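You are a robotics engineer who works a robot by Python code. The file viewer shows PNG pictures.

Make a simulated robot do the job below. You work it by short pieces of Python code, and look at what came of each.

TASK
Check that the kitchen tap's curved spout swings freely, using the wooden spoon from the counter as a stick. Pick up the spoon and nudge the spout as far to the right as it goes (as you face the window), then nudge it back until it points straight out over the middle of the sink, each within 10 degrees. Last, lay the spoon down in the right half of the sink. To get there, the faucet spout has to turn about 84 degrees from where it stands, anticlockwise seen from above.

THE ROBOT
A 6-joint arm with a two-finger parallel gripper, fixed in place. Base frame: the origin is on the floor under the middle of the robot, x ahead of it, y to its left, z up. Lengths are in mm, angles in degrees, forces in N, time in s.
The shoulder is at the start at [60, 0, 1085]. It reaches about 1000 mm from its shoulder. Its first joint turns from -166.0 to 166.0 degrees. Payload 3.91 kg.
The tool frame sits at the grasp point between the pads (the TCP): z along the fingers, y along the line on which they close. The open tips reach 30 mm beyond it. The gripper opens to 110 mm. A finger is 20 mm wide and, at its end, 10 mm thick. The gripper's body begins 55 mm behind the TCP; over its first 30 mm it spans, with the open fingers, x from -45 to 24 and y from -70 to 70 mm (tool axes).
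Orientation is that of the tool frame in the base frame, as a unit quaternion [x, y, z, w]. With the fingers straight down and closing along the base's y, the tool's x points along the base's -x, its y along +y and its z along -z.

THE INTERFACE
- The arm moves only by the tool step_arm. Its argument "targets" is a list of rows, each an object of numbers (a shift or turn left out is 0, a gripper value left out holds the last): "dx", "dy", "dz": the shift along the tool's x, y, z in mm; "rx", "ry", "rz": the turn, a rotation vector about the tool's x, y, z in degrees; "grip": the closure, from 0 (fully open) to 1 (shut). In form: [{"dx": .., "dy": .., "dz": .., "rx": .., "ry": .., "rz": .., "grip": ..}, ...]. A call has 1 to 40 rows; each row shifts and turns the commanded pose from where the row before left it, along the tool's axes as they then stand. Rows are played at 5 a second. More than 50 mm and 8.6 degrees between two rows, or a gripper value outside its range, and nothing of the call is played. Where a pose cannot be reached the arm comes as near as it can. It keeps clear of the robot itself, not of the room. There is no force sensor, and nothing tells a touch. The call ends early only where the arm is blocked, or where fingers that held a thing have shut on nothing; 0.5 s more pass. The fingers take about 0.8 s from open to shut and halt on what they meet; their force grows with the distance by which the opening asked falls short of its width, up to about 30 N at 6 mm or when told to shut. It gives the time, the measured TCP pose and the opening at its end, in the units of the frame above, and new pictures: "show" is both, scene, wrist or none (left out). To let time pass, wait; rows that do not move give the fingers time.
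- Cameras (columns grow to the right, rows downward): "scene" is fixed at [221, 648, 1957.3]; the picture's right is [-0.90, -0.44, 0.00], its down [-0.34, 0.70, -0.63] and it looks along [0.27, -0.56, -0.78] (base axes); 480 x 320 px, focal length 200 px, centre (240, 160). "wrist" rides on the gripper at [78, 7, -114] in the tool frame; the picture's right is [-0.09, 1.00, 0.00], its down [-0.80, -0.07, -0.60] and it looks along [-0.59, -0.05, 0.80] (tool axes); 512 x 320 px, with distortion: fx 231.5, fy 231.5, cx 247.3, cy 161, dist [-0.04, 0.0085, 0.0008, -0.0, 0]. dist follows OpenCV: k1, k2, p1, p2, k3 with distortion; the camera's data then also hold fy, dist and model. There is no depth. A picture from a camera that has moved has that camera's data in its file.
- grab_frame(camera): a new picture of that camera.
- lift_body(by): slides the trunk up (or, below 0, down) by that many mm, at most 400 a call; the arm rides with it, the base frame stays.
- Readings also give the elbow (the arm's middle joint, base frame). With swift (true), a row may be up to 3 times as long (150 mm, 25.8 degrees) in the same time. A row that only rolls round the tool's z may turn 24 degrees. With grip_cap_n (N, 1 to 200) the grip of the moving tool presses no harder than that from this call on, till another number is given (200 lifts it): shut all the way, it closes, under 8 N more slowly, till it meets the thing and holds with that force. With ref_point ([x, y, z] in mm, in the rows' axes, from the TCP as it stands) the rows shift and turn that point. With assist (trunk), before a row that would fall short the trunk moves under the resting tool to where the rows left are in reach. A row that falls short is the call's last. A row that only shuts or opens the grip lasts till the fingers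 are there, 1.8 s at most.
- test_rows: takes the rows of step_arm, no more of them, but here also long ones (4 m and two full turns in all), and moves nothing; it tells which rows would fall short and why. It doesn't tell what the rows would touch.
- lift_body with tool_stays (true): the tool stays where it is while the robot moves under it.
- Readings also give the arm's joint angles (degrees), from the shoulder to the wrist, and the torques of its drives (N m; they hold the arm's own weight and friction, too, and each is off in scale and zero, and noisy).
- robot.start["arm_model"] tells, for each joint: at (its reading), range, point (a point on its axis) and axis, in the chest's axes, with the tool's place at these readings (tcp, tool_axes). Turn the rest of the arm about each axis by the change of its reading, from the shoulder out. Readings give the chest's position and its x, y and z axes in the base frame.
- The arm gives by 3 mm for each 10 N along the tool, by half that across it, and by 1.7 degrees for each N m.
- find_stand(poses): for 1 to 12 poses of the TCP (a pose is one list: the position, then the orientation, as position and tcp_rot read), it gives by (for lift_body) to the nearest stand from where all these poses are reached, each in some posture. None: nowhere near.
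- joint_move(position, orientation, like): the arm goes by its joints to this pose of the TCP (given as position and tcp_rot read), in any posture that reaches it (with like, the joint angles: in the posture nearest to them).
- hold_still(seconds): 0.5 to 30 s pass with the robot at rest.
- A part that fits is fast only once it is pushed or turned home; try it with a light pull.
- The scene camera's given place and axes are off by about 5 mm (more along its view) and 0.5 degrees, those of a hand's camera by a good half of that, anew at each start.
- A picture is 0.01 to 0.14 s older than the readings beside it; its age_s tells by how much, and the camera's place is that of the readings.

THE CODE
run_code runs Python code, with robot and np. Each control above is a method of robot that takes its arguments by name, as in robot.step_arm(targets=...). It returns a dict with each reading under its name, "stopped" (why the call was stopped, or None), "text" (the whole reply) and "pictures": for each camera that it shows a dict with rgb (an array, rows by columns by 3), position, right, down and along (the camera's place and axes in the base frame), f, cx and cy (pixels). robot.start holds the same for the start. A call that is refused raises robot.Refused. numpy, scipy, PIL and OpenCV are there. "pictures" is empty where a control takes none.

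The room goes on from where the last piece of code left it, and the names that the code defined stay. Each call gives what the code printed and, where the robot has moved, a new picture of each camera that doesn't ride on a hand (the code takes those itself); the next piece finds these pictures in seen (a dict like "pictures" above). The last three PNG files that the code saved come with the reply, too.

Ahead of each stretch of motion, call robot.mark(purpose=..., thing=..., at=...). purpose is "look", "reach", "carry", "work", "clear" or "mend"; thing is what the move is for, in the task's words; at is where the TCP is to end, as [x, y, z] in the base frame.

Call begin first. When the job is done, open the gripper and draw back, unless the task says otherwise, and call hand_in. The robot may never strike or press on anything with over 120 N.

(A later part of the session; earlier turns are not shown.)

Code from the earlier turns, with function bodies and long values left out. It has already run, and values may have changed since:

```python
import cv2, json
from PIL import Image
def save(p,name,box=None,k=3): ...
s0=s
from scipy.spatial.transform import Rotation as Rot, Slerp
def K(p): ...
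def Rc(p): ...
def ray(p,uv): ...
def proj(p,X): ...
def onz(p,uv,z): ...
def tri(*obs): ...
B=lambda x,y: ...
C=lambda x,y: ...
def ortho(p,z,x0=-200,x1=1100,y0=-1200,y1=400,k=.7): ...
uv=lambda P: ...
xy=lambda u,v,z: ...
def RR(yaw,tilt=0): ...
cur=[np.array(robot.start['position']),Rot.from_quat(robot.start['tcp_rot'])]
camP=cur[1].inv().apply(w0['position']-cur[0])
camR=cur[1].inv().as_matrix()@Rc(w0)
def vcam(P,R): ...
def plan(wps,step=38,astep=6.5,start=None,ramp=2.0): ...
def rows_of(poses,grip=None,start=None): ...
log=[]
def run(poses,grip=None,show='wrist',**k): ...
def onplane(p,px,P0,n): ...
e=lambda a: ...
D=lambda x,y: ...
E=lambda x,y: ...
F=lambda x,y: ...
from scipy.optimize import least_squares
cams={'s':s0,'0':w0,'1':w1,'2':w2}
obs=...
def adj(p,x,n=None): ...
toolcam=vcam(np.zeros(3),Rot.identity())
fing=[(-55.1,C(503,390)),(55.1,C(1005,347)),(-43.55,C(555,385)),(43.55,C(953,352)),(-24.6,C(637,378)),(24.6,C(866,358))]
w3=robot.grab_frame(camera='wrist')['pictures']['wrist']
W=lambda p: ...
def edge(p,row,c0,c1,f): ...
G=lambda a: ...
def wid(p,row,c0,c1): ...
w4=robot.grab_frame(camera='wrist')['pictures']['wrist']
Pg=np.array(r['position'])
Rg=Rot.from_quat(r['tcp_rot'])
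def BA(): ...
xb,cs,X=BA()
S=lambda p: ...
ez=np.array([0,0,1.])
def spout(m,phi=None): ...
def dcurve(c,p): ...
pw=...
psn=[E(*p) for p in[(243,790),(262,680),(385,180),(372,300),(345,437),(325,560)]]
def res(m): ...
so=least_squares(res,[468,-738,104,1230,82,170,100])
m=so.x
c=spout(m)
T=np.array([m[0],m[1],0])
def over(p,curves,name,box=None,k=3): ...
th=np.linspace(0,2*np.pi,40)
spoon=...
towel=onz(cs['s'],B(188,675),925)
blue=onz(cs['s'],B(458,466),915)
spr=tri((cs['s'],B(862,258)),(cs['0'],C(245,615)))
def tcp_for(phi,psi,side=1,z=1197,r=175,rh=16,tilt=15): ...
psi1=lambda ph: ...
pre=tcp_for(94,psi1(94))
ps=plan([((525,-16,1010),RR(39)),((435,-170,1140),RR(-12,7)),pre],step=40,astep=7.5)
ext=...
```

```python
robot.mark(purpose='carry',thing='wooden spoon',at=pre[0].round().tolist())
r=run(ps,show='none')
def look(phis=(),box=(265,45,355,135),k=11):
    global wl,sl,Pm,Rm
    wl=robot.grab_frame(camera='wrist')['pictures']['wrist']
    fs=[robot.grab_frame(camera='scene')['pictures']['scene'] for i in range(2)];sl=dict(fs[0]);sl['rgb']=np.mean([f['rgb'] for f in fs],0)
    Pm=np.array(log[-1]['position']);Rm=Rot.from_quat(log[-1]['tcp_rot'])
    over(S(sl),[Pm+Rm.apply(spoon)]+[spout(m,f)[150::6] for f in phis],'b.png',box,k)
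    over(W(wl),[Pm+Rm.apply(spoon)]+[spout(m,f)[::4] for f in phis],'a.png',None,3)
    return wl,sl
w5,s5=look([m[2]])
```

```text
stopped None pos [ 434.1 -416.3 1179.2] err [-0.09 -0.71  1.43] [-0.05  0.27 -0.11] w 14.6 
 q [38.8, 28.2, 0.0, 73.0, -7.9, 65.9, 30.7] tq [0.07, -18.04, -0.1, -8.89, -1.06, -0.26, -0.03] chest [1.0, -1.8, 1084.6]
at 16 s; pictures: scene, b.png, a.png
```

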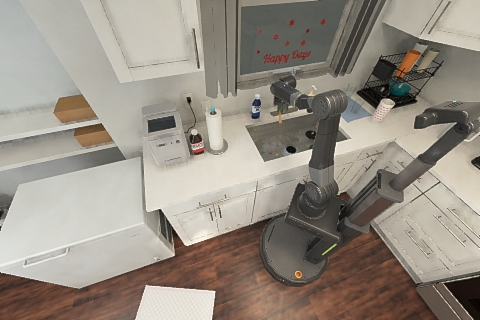

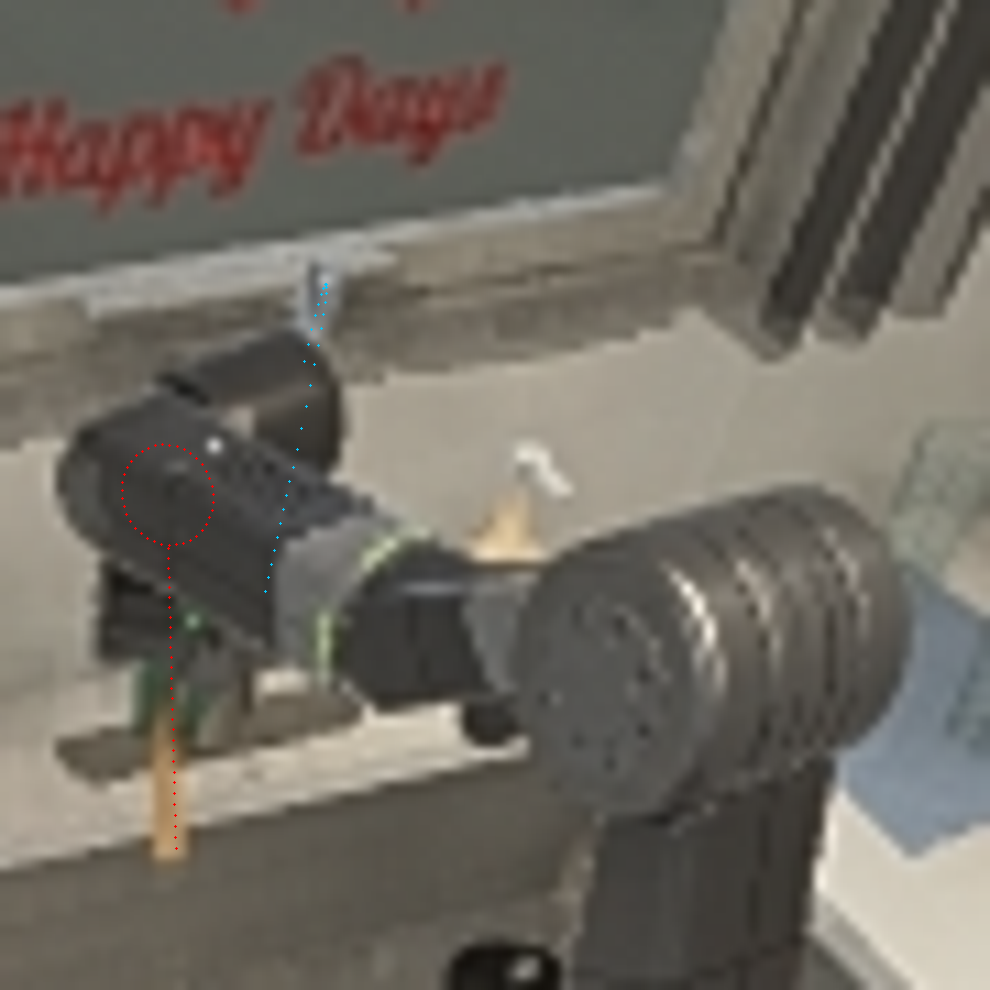

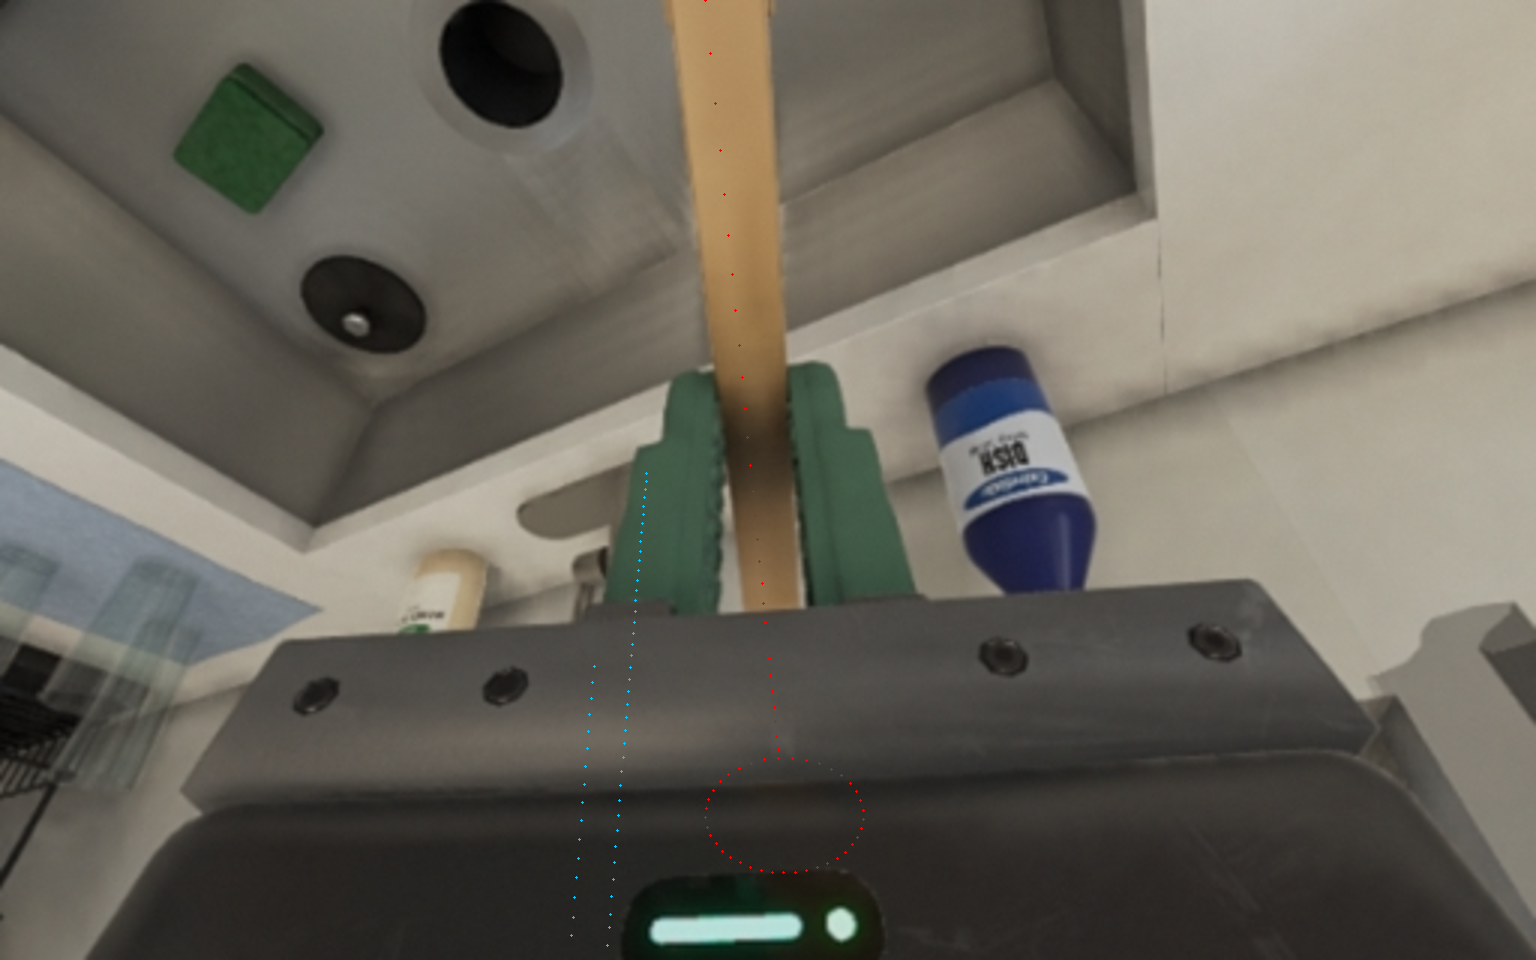

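```python
tc=adj(toolcam,xb[6:12])
def handle(p):
    out=[]
    for r_ in range(12,112,8):
        a,b=[onz(tc,x,23) for x in wid(p,r_,195,295)];out.append([(a[0]+b[0])/2,(a[1]+b[1])/2,b[1]-a[1]])
    out=np.array(out);f=np.polyfit(out[:,0],out[:,1],1);print('handle yaw',round(np.degrees(f[0]),2),'off',round(f[1],2),'width far/near',out[:3,2].mean().round(2),out[-3:,2].mean().round(2))
handle(w4);handle(w5)
def arc(f0,f1,step,fn,ramp=2):
    n=1
    while True:
        i=np.arange(n);v=np.minimum(1,np.minimum(i+1,n-i)/(ramp+1))
        if v.sum()*step>=abs(f1-f0):break
        n+=1
    return [fn(f) for f in f0+(f1-f0)*np.cumsum(v)/v.sum()]
push=lambda f:tcp_for(f,psi1(f))
ps=arc(94,150,3.5,push)
robot.mark(purpose='work',thing='faucet spout',at=ps[-1][0].round().tolist())
r=run(ps,show='none');w6,s6=look([150]);handle(w6)
```

```text
handle yaw 0.12 off 0.11 width far/near 15.2 15.14
handle yaw 0.22 off 0.06 width far/near 15.37 15.18
stopped None pos [ 195.9 -517.  1173.6] err [-2.29 -0.63  1.52] [-0.09  0.18 -0.36] w 14.6 
 q [71.4, 26.2, 0.0, 73.7, 9.2, 68.0, -38.5] tq [0.12, -16.5, 0.18, -9.85, -0.66, -0.46, 0.1] chest [-0.8, -2.2, 1085.7]
handle yaw 2.32 off -1.52 width far/near 19.31 14.91
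at 21 s; pictures: scene, b.png, a.png
```

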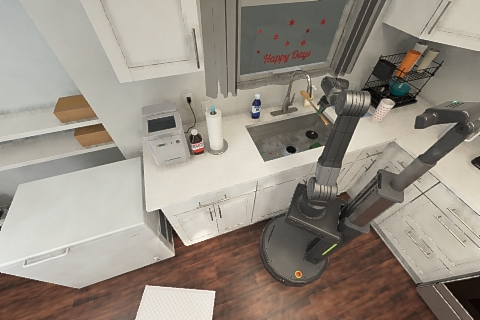

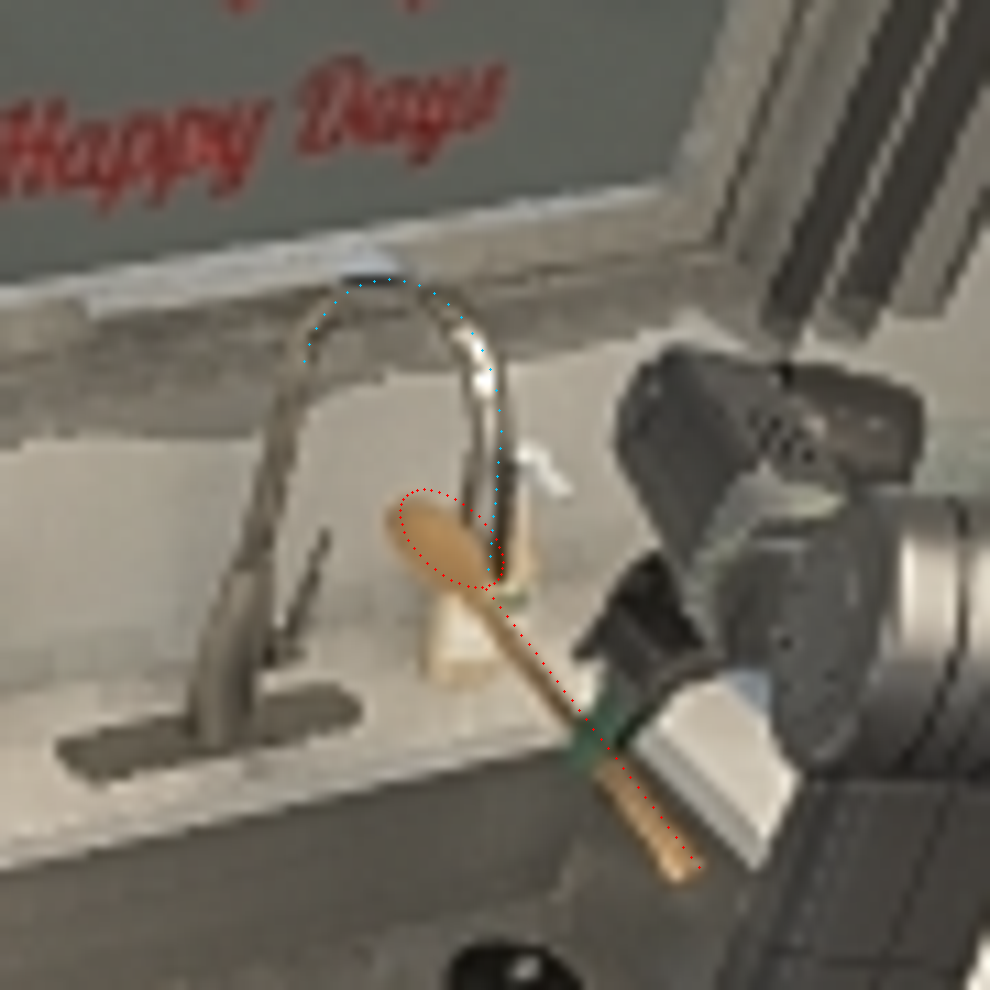

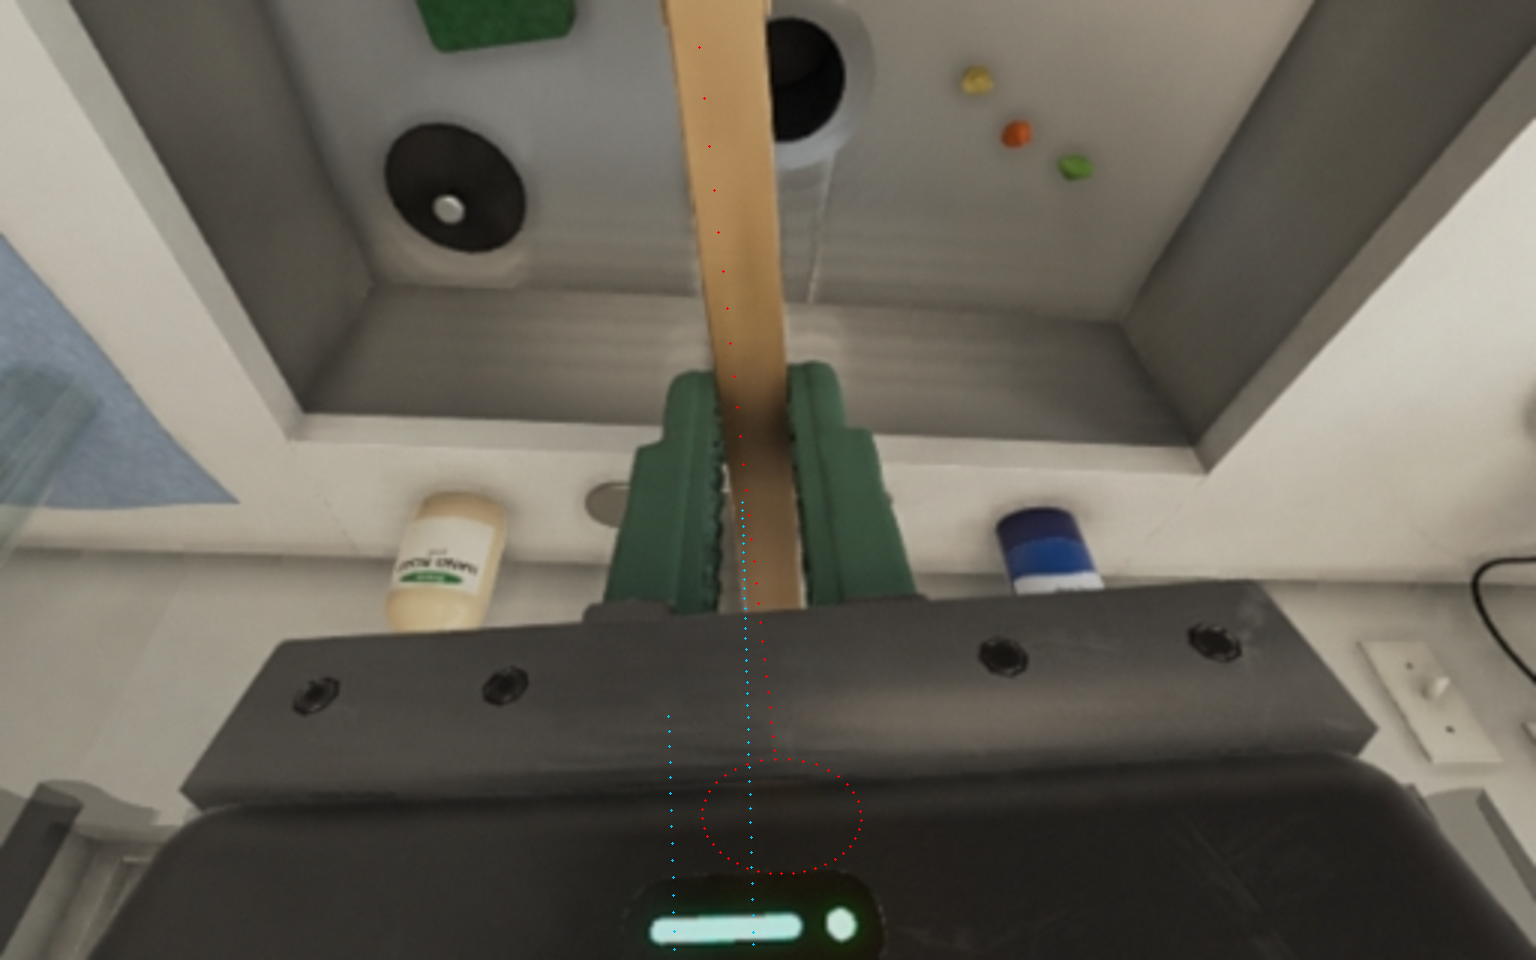

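```python
def wid(p,row,c0,c1):
    im=np.asarray(p['rgb']).astype(float)[row-1:row+2].mean(0);g=(im[:,0]-im[:,2]);g=g[c0:c1];t=(np.percentile(g,90)+np.percentile(g,20))/2;i=np.where(g>t)[0];a,b=max(i[0],1),min(i[-1],len(g)-2)
    return (c0+a+.5-(g[a]-t)/(g[a]-g[a-1]),row+.5),(c0+b+.5+(g[b]-t)/(g[b]-g[b+1]),row+.5)
def pose_of(p):
    R=Rot.from_matrix(Rc(p)@np.linalg.inv(camR));return p['position']-R.apply(camP),R
def look(phis=(),box=(265,45,355,135),k=11):
    global wl,sl,Pm,Rm
    fs=[robot.grab_frame(camera='scene')['pictures']['scene'] for i in range(2)];sl=dict(fs[0]);sl['rgb']=np.mean([f['rgb'] for f in fs],0)
    wl=robot.grab_frame(camera='wrist')['pictures']['wrist']
    Pm,Rm=pose_of(wl);print('rest err',Pm-cur[0],(Rm*cur[1].inv()).as_rotvec(degrees=True))
    over(S(sl),[Pm+Rm.apply(spoon)]+[spout(m,f)[150::6] for f in phis],'b.png',box,k)
    over(W(wl),[Pm+Rm.apply(spoon)]+[spout(m,f)[::4] for f in phis],'a.png',None,3)
    return wl,sl
for p in(w4,w5,w6):handle(p)
ps=arc(150,187,3.2,push,ramp=3)
robot.mark(purpose='work',thing='faucet spout',at=ps[-1][0].round().tolist())
r=run(ps,show='none');w7,s7=look([187]);handle(w7)
```

```text
handle yaw -0.04 off 0.52 width far/near 14.96 14.93
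handle yaw 0.12 off 0.14 width far/near 15.12 15.04
handle yaw -0.44 off 0.32 width far/near 15.23 14.97
stopped None pos [ 115.1 -676.8 1169.9] err [-2.08 -1.31  1.39] [ 0.07  0.28 -0.36] w 14.6 
 q [84.0, 49.2, 0.0, 35.9, 13.8, 89.5, -69.2] tq [1.6, -25.15, 0.04, -9.58, -0.67, -0.33, 0.14] chest [0.7, -2.5, 1085.4]
rest err [0.07 1.96 2.4 ] [ 0.2   0.23 -0.37]
handle yaw -0.57 off 0.45 width far/near 15.05 14.96
at 24 s; pictures: scene, b.png, a.png
```

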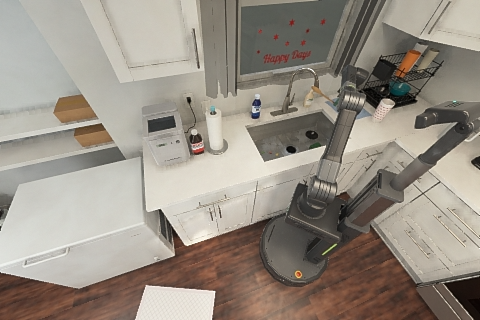

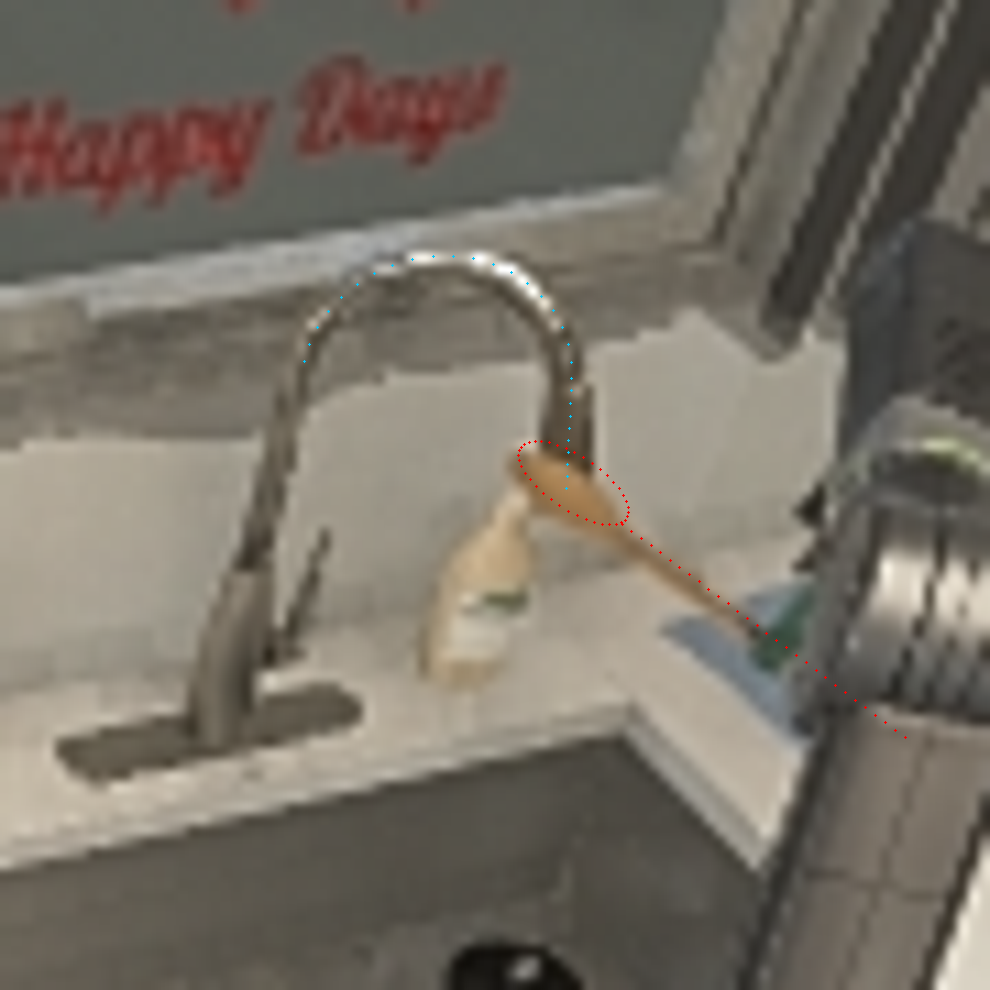

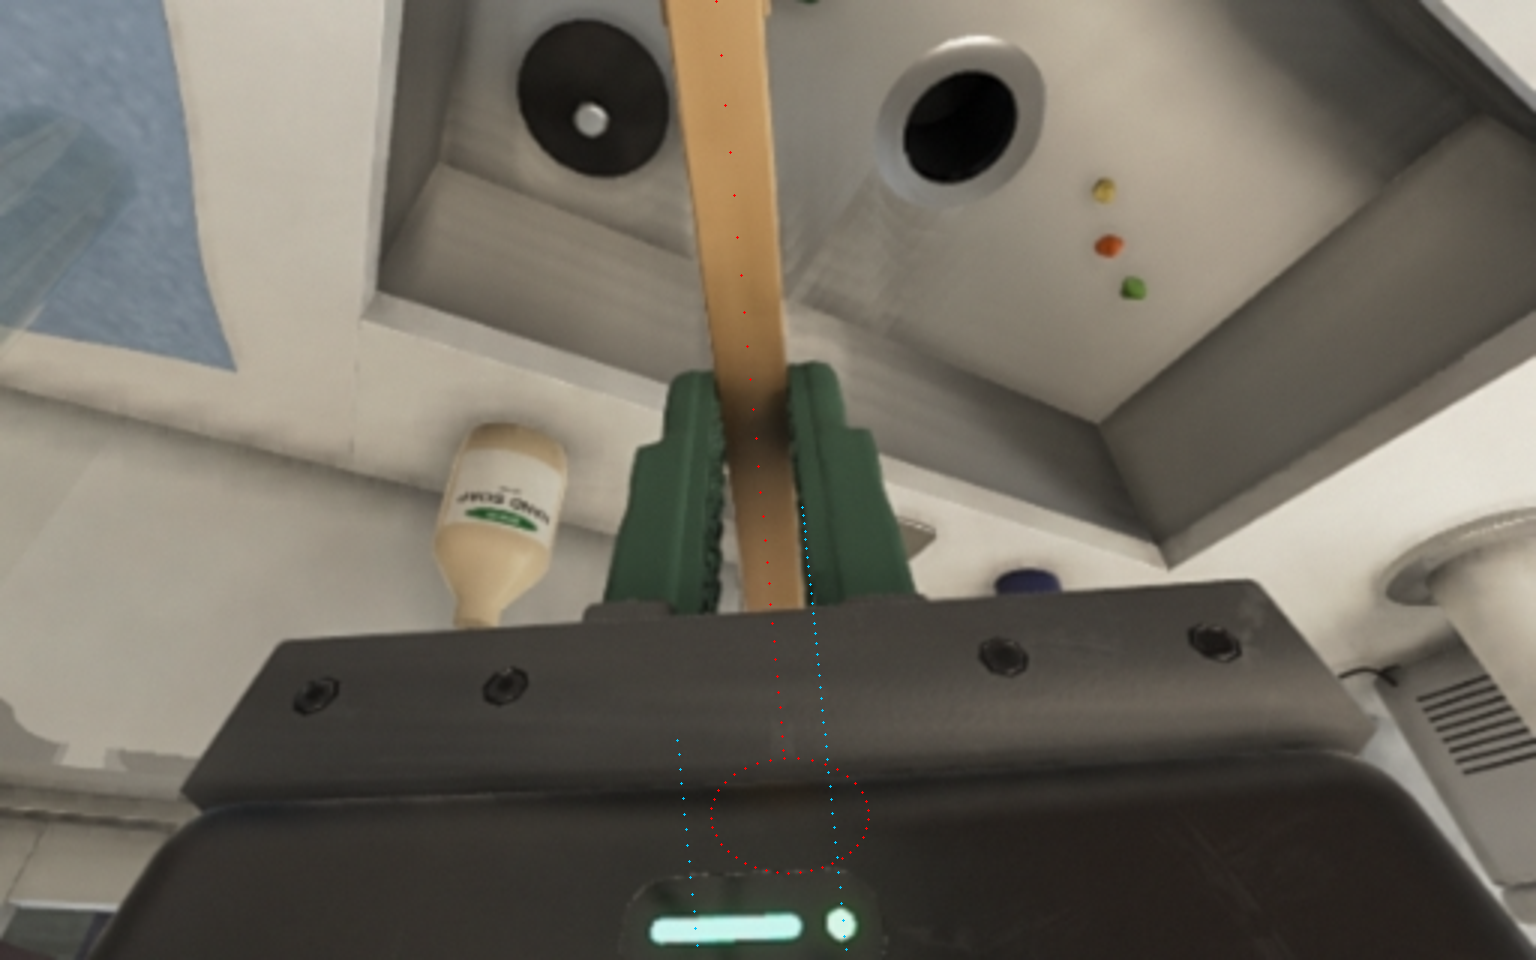

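```python
ps=arc(187,190.5,1.3,push,ramp=0)
robot.mark(purpose='work',thing='faucet spout',at=ps[-1][0].round().tolist())
r=run(ps,show='none');w8,s8=look([187]);handle(w8)
def pair(a,b,name,box=(285,60,335,110),k=14):
    Image.fromarray(np.hstack([np.array(Image.fromarray(np.asarray(p['rgb']).astype(np.uint8)).crop(box).resize(((box[2]-box[0])*k,(box[3]-box[1])*k),Image.BICUBIC)) for p in(a,b)])).save(name)
pair(s7,s8,'c.png')
```

```text
stopped None pos [ 113.6 -693.1 1168.2] err [-0.8  -0.65 -0.02] [ 0.03  0.2  -0.39] w 14.6 
 q [84.4, 52.5, 0.0, 30.0, 13.9, 92.7, -70.9] tq [1.16, -26.94, -0.15, -9.81, -0.51, -0.28, 0.17] chest [0.8, -2.5, 1085.4]
rest err [ 0.81 -0.05  1.55] [ 0.14  0.27 -0.37]
handle yaw -0.63 off 0.48 width far/near 15.1 14.97
at 25 s; pictures: scene, b.png, a.png, c.png
```

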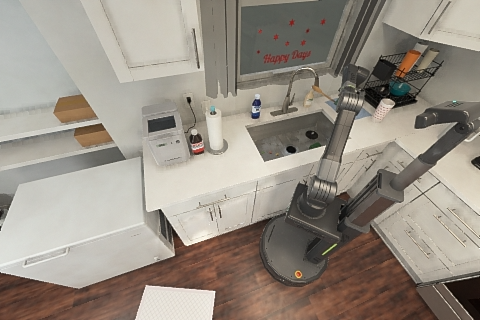

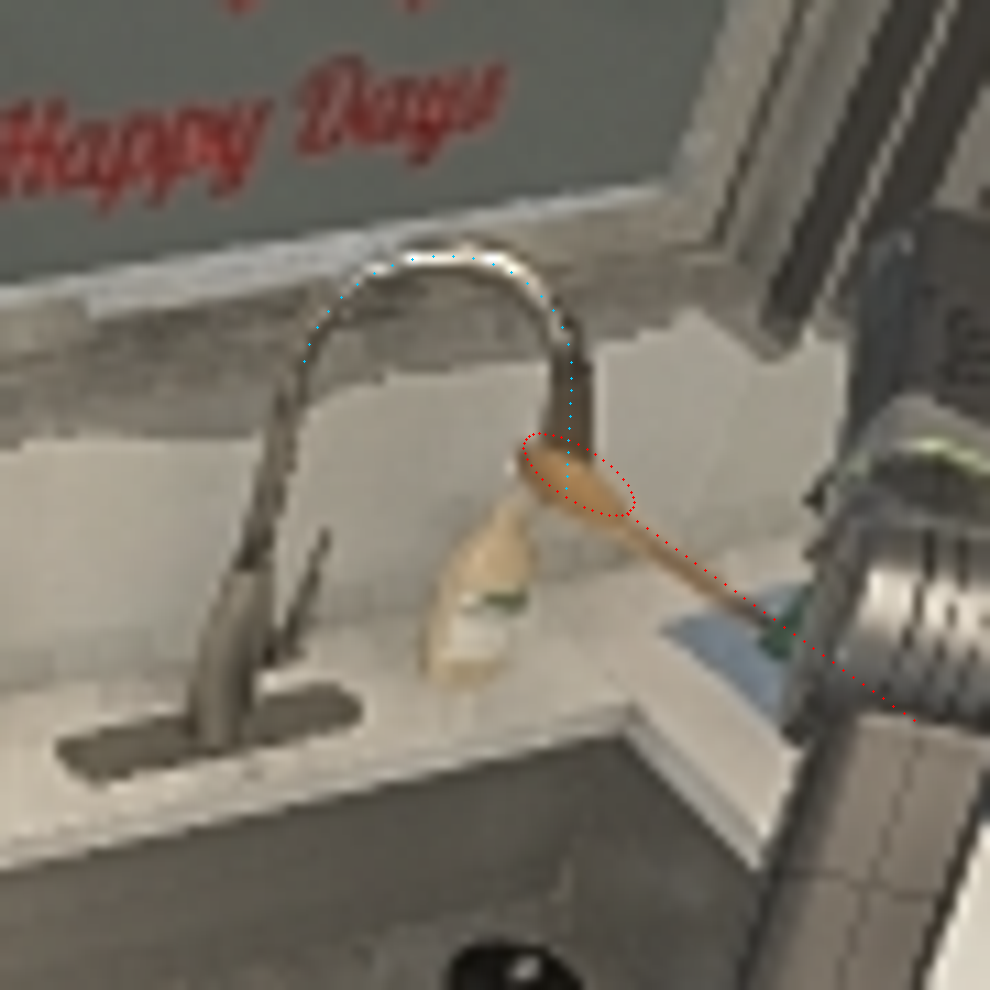

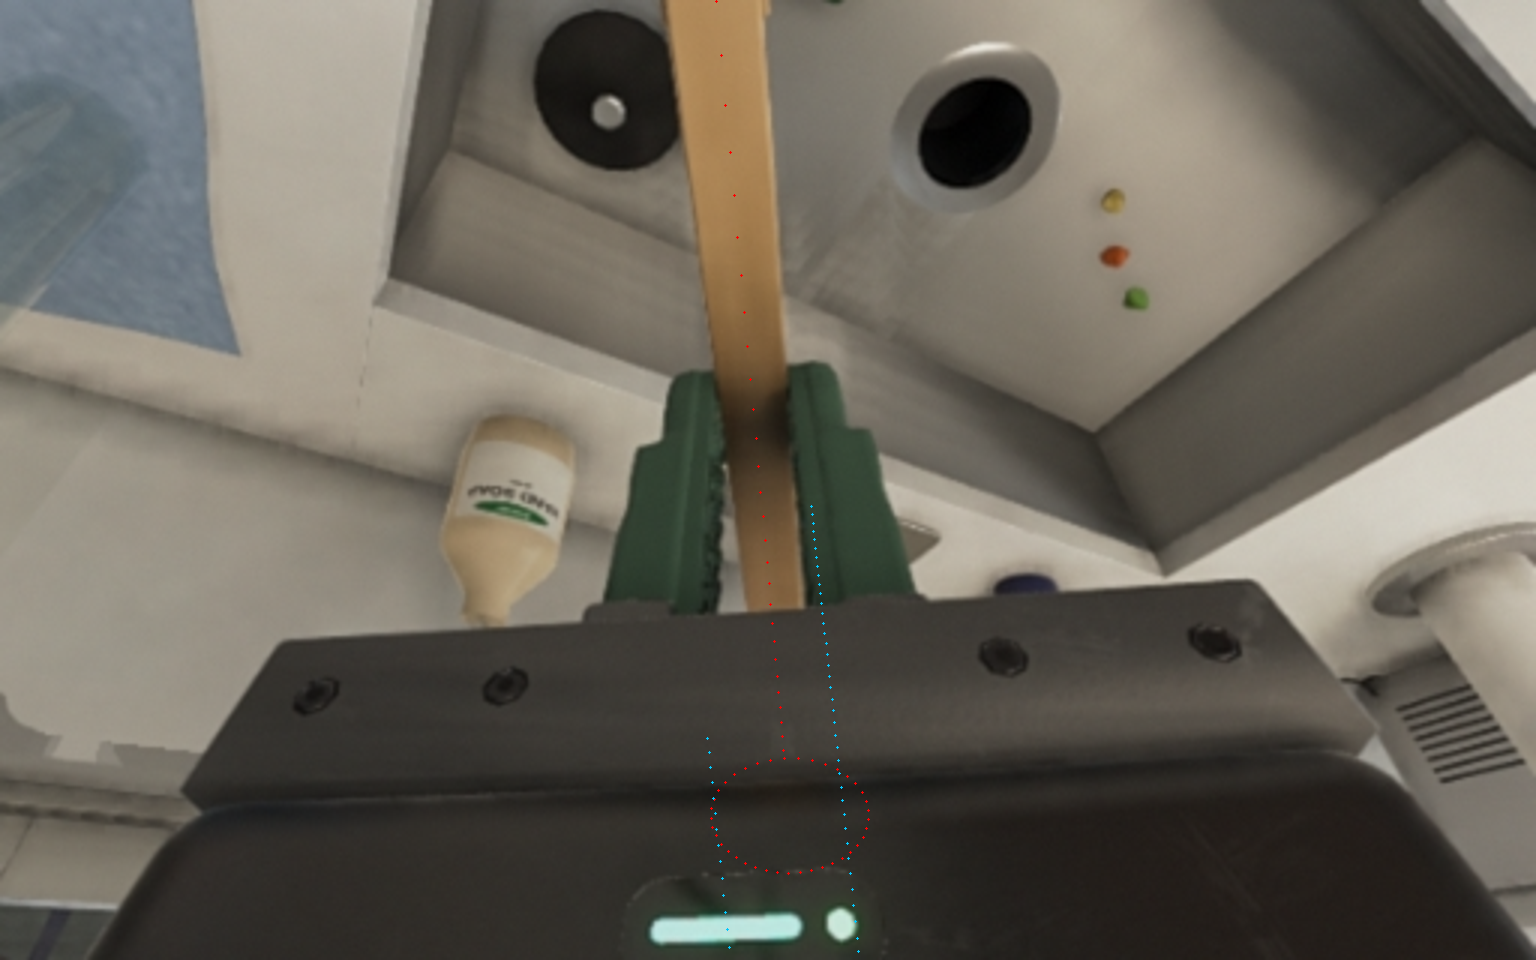

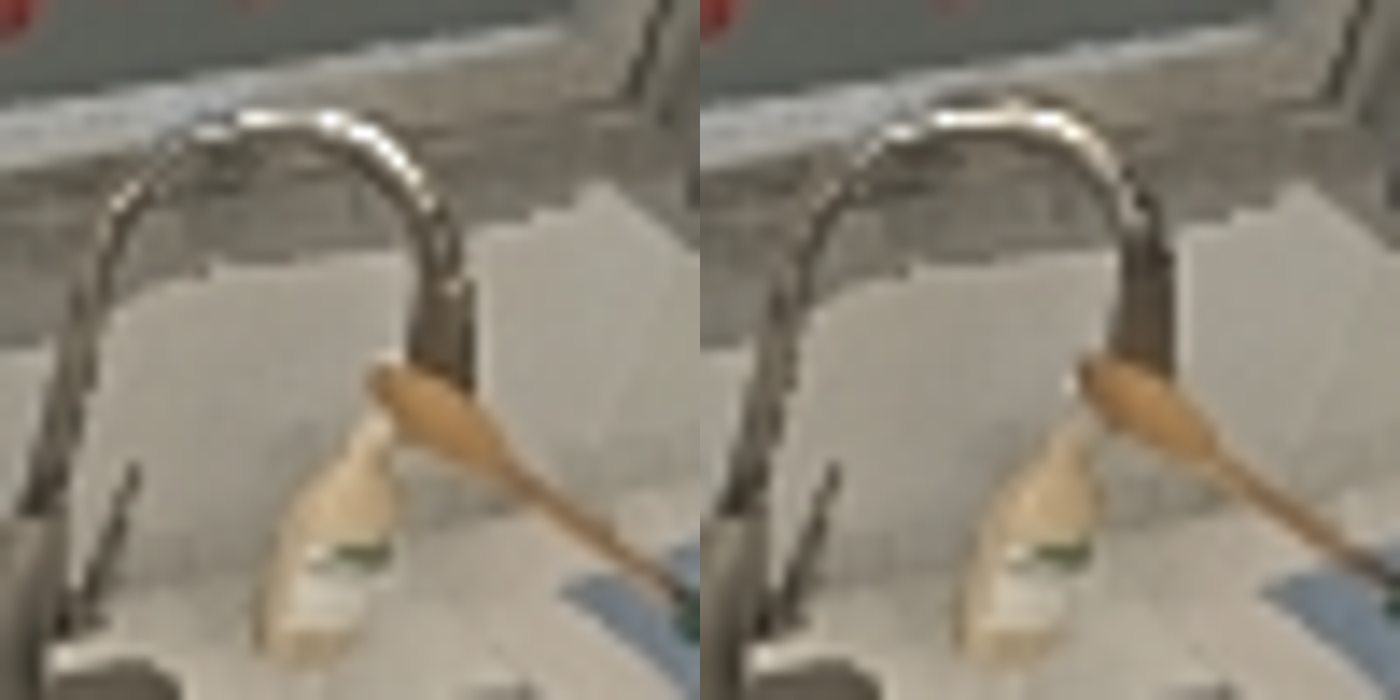

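```python
f=190.5
robot.mark(purpose='work',thing='faucet spout',at=push(196)[0].round().tolist())
r=run(arc(f,194.5,1.4,push,ramp=0),show='none');f=194.5
w9,s9=look([190]);handle(w9);pair(s8,s9,'c.png')
```

```text
stopped None pos [ 109.1 -711.7 1167.9] err [-3.25  0.28  0.  ] [-0.4   0.16  0.52] w 14.7 
 q [84.9, 56.3, 0.0, 22.8, 14.2, 96.5, -73.6] tq [0.2, -28.02, -0.26, -9.76, -0.59, -0.88, 0.5] chest [0.5, -2.5, 1085.4]
rest err [-1.3   2.89  0.71] [-0.25  0.29  0.42]
handle yaw -1.23 off 0.48 width far/near 15.16 14.95
at 26 s; pictures: scene, b.png, a.png, c.png
```

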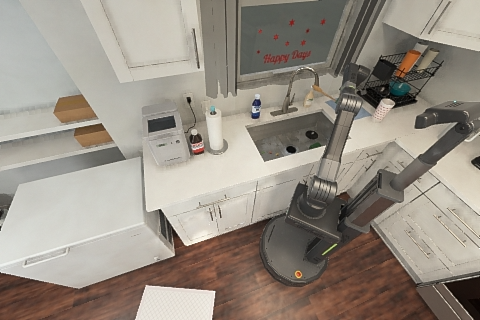

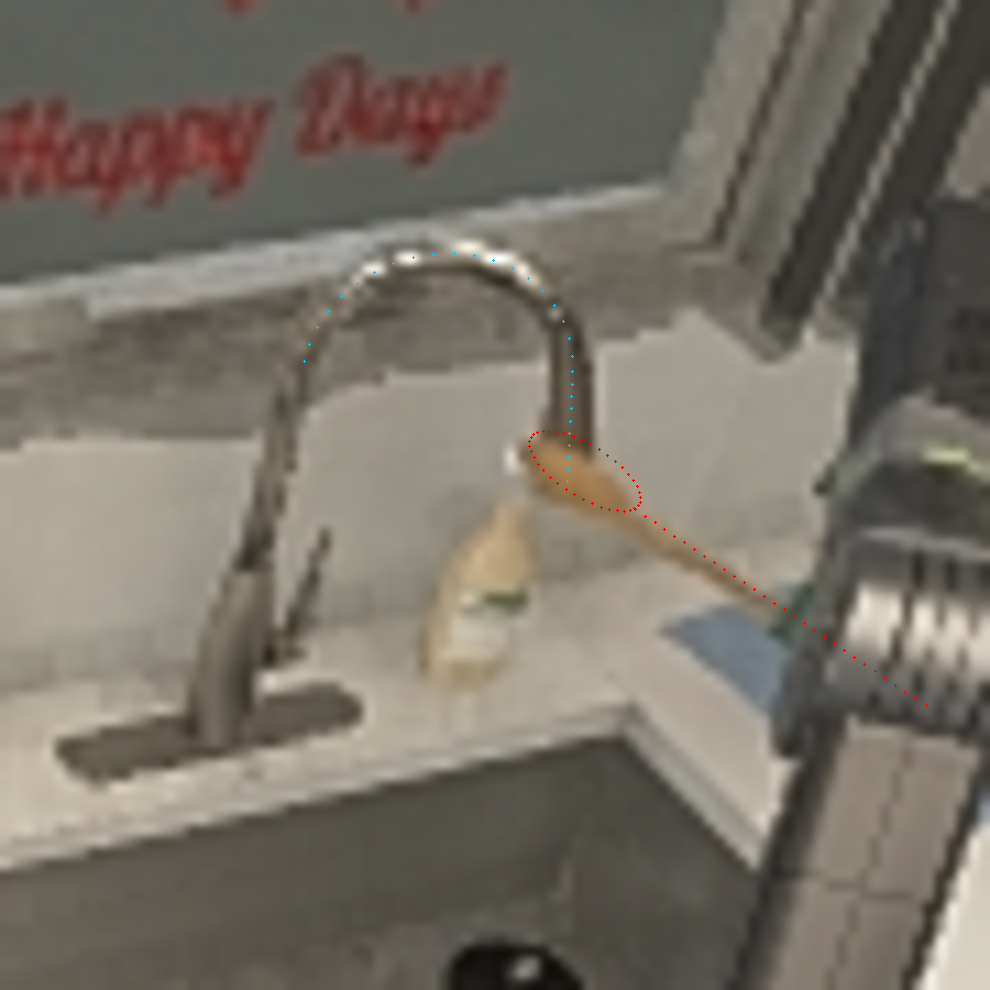

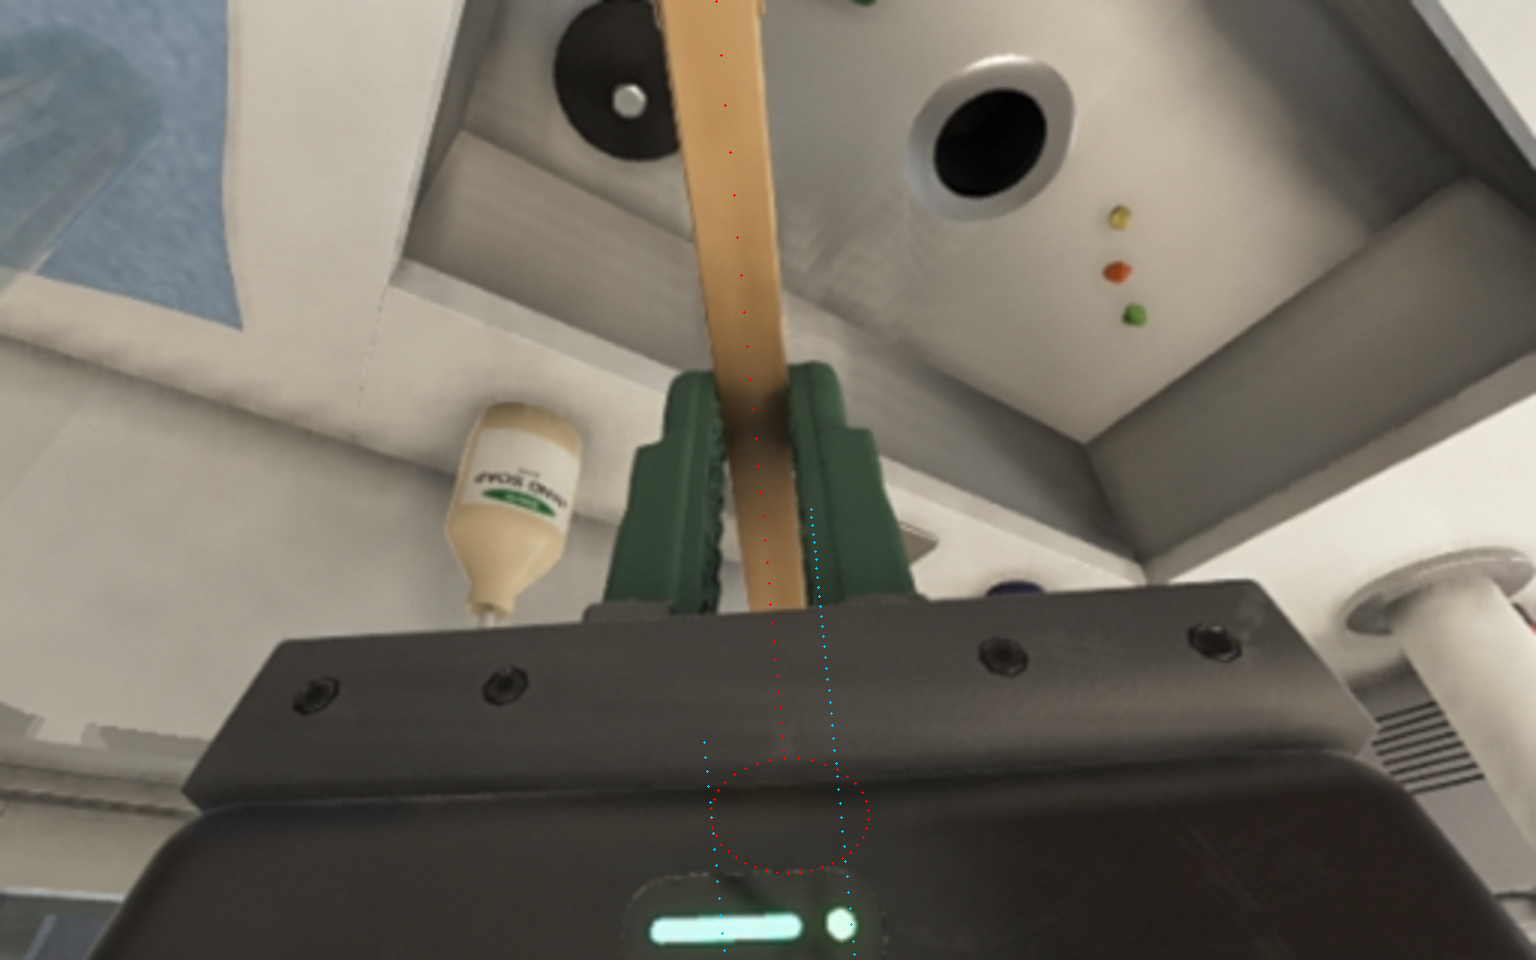

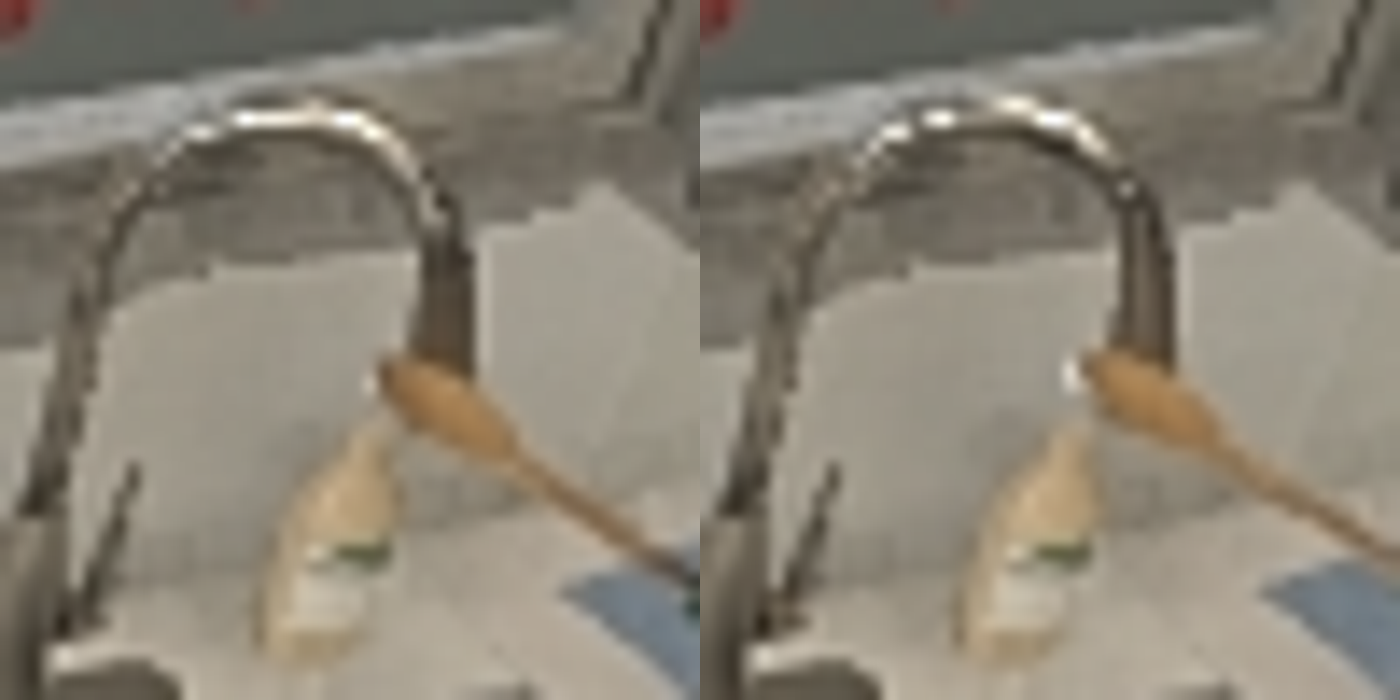

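```python
H=T+176*e(190.5)
def around(al,gap,psi,tilt,z):
    R=RR(psi,tilt);t=-e(al);d=R.apply([-1,0,0]);n=R.apply([0,1,0]);a,b=40,28
    s=(a*a*(t@d)*d+b*b*(t@n)*n)/np.hypot(a*(t@d),b*(t@n));s[2]=0
    return H+z*ez-(16+gap)*t-s-R.apply([-166,0,20]),R
back=lambda f:tcp_for(f,-30-(195-f)*15/62,-1,z=1188+(195-f)*7/62,r=176.5,tilt=20-(195-f)*8/62)
go=plan([around(115,16,-13,16,1197),around(150,22,-19,18,1197),around(190,22,-25,20,1197),around(235,20,-29,20,1197),back(195)],step=20,astep=4,ramp=1)
c2=spout(m,190.5)
for p,R in go:
    q=p+R.apply(spoon);print(p.round(),'spout',round(np.linalg.norm(q[:,None]-c2[None],axis=2).min()),'soap',round(np.linalg.norm(q-spr[0],axis=1).min()),'reach',round(np.linalg.norm(p-205*R.apply([0,0,1])-[60,0,1086])))
bk=arc(195,133.5,3.3,back,ramp=2)
print([round(np.linalg.norm((back(f)[0]+back(f)[1].apply(spoon[40:]))[:,None]-spout(m,f)[None],axis=2).min()) for f in(190,170,150,135)])
print(len(go),len(bk),robot.test_rows(targets=rows_of(go+bk))['text'])
```

```text
[ 110. -703. 1169.] spout 13 soap 193 reach 748
[ 103. -686. 1170.] spout 28 soap 207 reach 732
[  87. -680. 1170.] spout 34 soap 211 reach 722
[  71. -681. 1166.] spout 40 soap 208 reach 719
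[  70. -688. 1162.] spout 39 soap 199 reach 719
[  71. -705. 1159.] spout 41 soap 183 reach 728
[  80. -722. 1159.] spout 42 soap 168 reach 740
[  93. -734. 1159.] spout 40 soap 154 reach 750
[ 110. -743. 1159.] spout 37 soap 144 reach 757
[ 129. -745. 1159.] spout 31 soap 136 reach 759
[ 147. -747. 1160.] spout 28 soap 131 reach 761
[ 166. -748. 1161.] spout 28 soap 128 reach 762
[ 175. -748. 1161.] spout 30 soap 127 reach 763
[28, 37, 48, 57]
13 21 every row is in reach
at 26 s; pictures: scene
```

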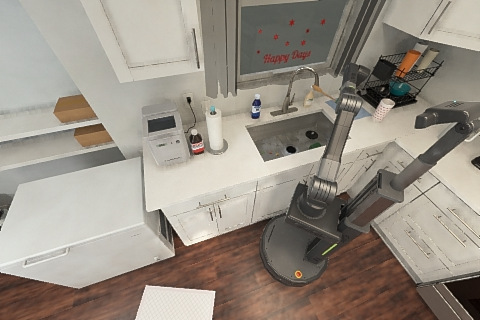

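```python
H=T+176*e(192)
go=plan([around(115,16,-13,16,1197),around(150,22,-19,18,1197),around(190,22,-25,20,1197),around(235,22,-29,20,1197),back(197)],step=22,astep=4,ramp=1)
bk=arc(197,134,3.3,back,ramp=2)
t=robot.test_rows(targets=rows_of(go+bk))['text'];print(len(go+bk),t)
if 'every row' in t:
    robot.mark(purpose='reach',thing='faucet spout',at=go[-1][0].round().tolist())
    r=run(go,show='both');s10=r['pictures']['scene'];w10=r['pictures']['wrist'];handle(w10)
    if not r['stopped'] and abs(r['joint torques'][-1])<.3 and r['gripper_width']>13:
        robot.mark(purpose='work',thing='faucet spout',at=bk[-1][0].round().tolist())
        r=run(bk,show='none')
    w11,s11=look([135]);handle(w11);pair(s9,s10,'c.png')
```

```text
34 every row is in reach
stopped None pos [ 176.3 -756.1 1161.7] err [-1.72 -1.7   1.33] [-0.18  0.29 -0.08] w 14.6 
 q [80.6, 60.5, 0.0, 16.6, 15.4, 89.5, -49.4] tq [0.69, -29.51, 0.34, -9.8, -0.43, -0.26, -0.02] chest [1.0, -2.8, 1085.4]
handle yaw 1.69 off -1.81 width far/near 14.95 17.86
stopped None pos [ 189.5 -525.4 1179.5] err [-2.6  -0.97  0.19] [-0.07  0.37  0.05] w 14.6 
 q [71.0, 27.1, 0.0, 71.5, 5.3, 70.6, -27.6] tq [-1.35, -17.29, -0.37, -8.82, -0.51, 0.02, -0.22] chest [-0.8, -1.6, 1085.0]
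rest err [1.17 0.3  0.96] [ 0.11  0.11 -0.08]
handle yaw 0.17 off 0.21 width far/near 15.28 15.02
at 34 s; pictures: scene, b.png, a.png, c.png
```

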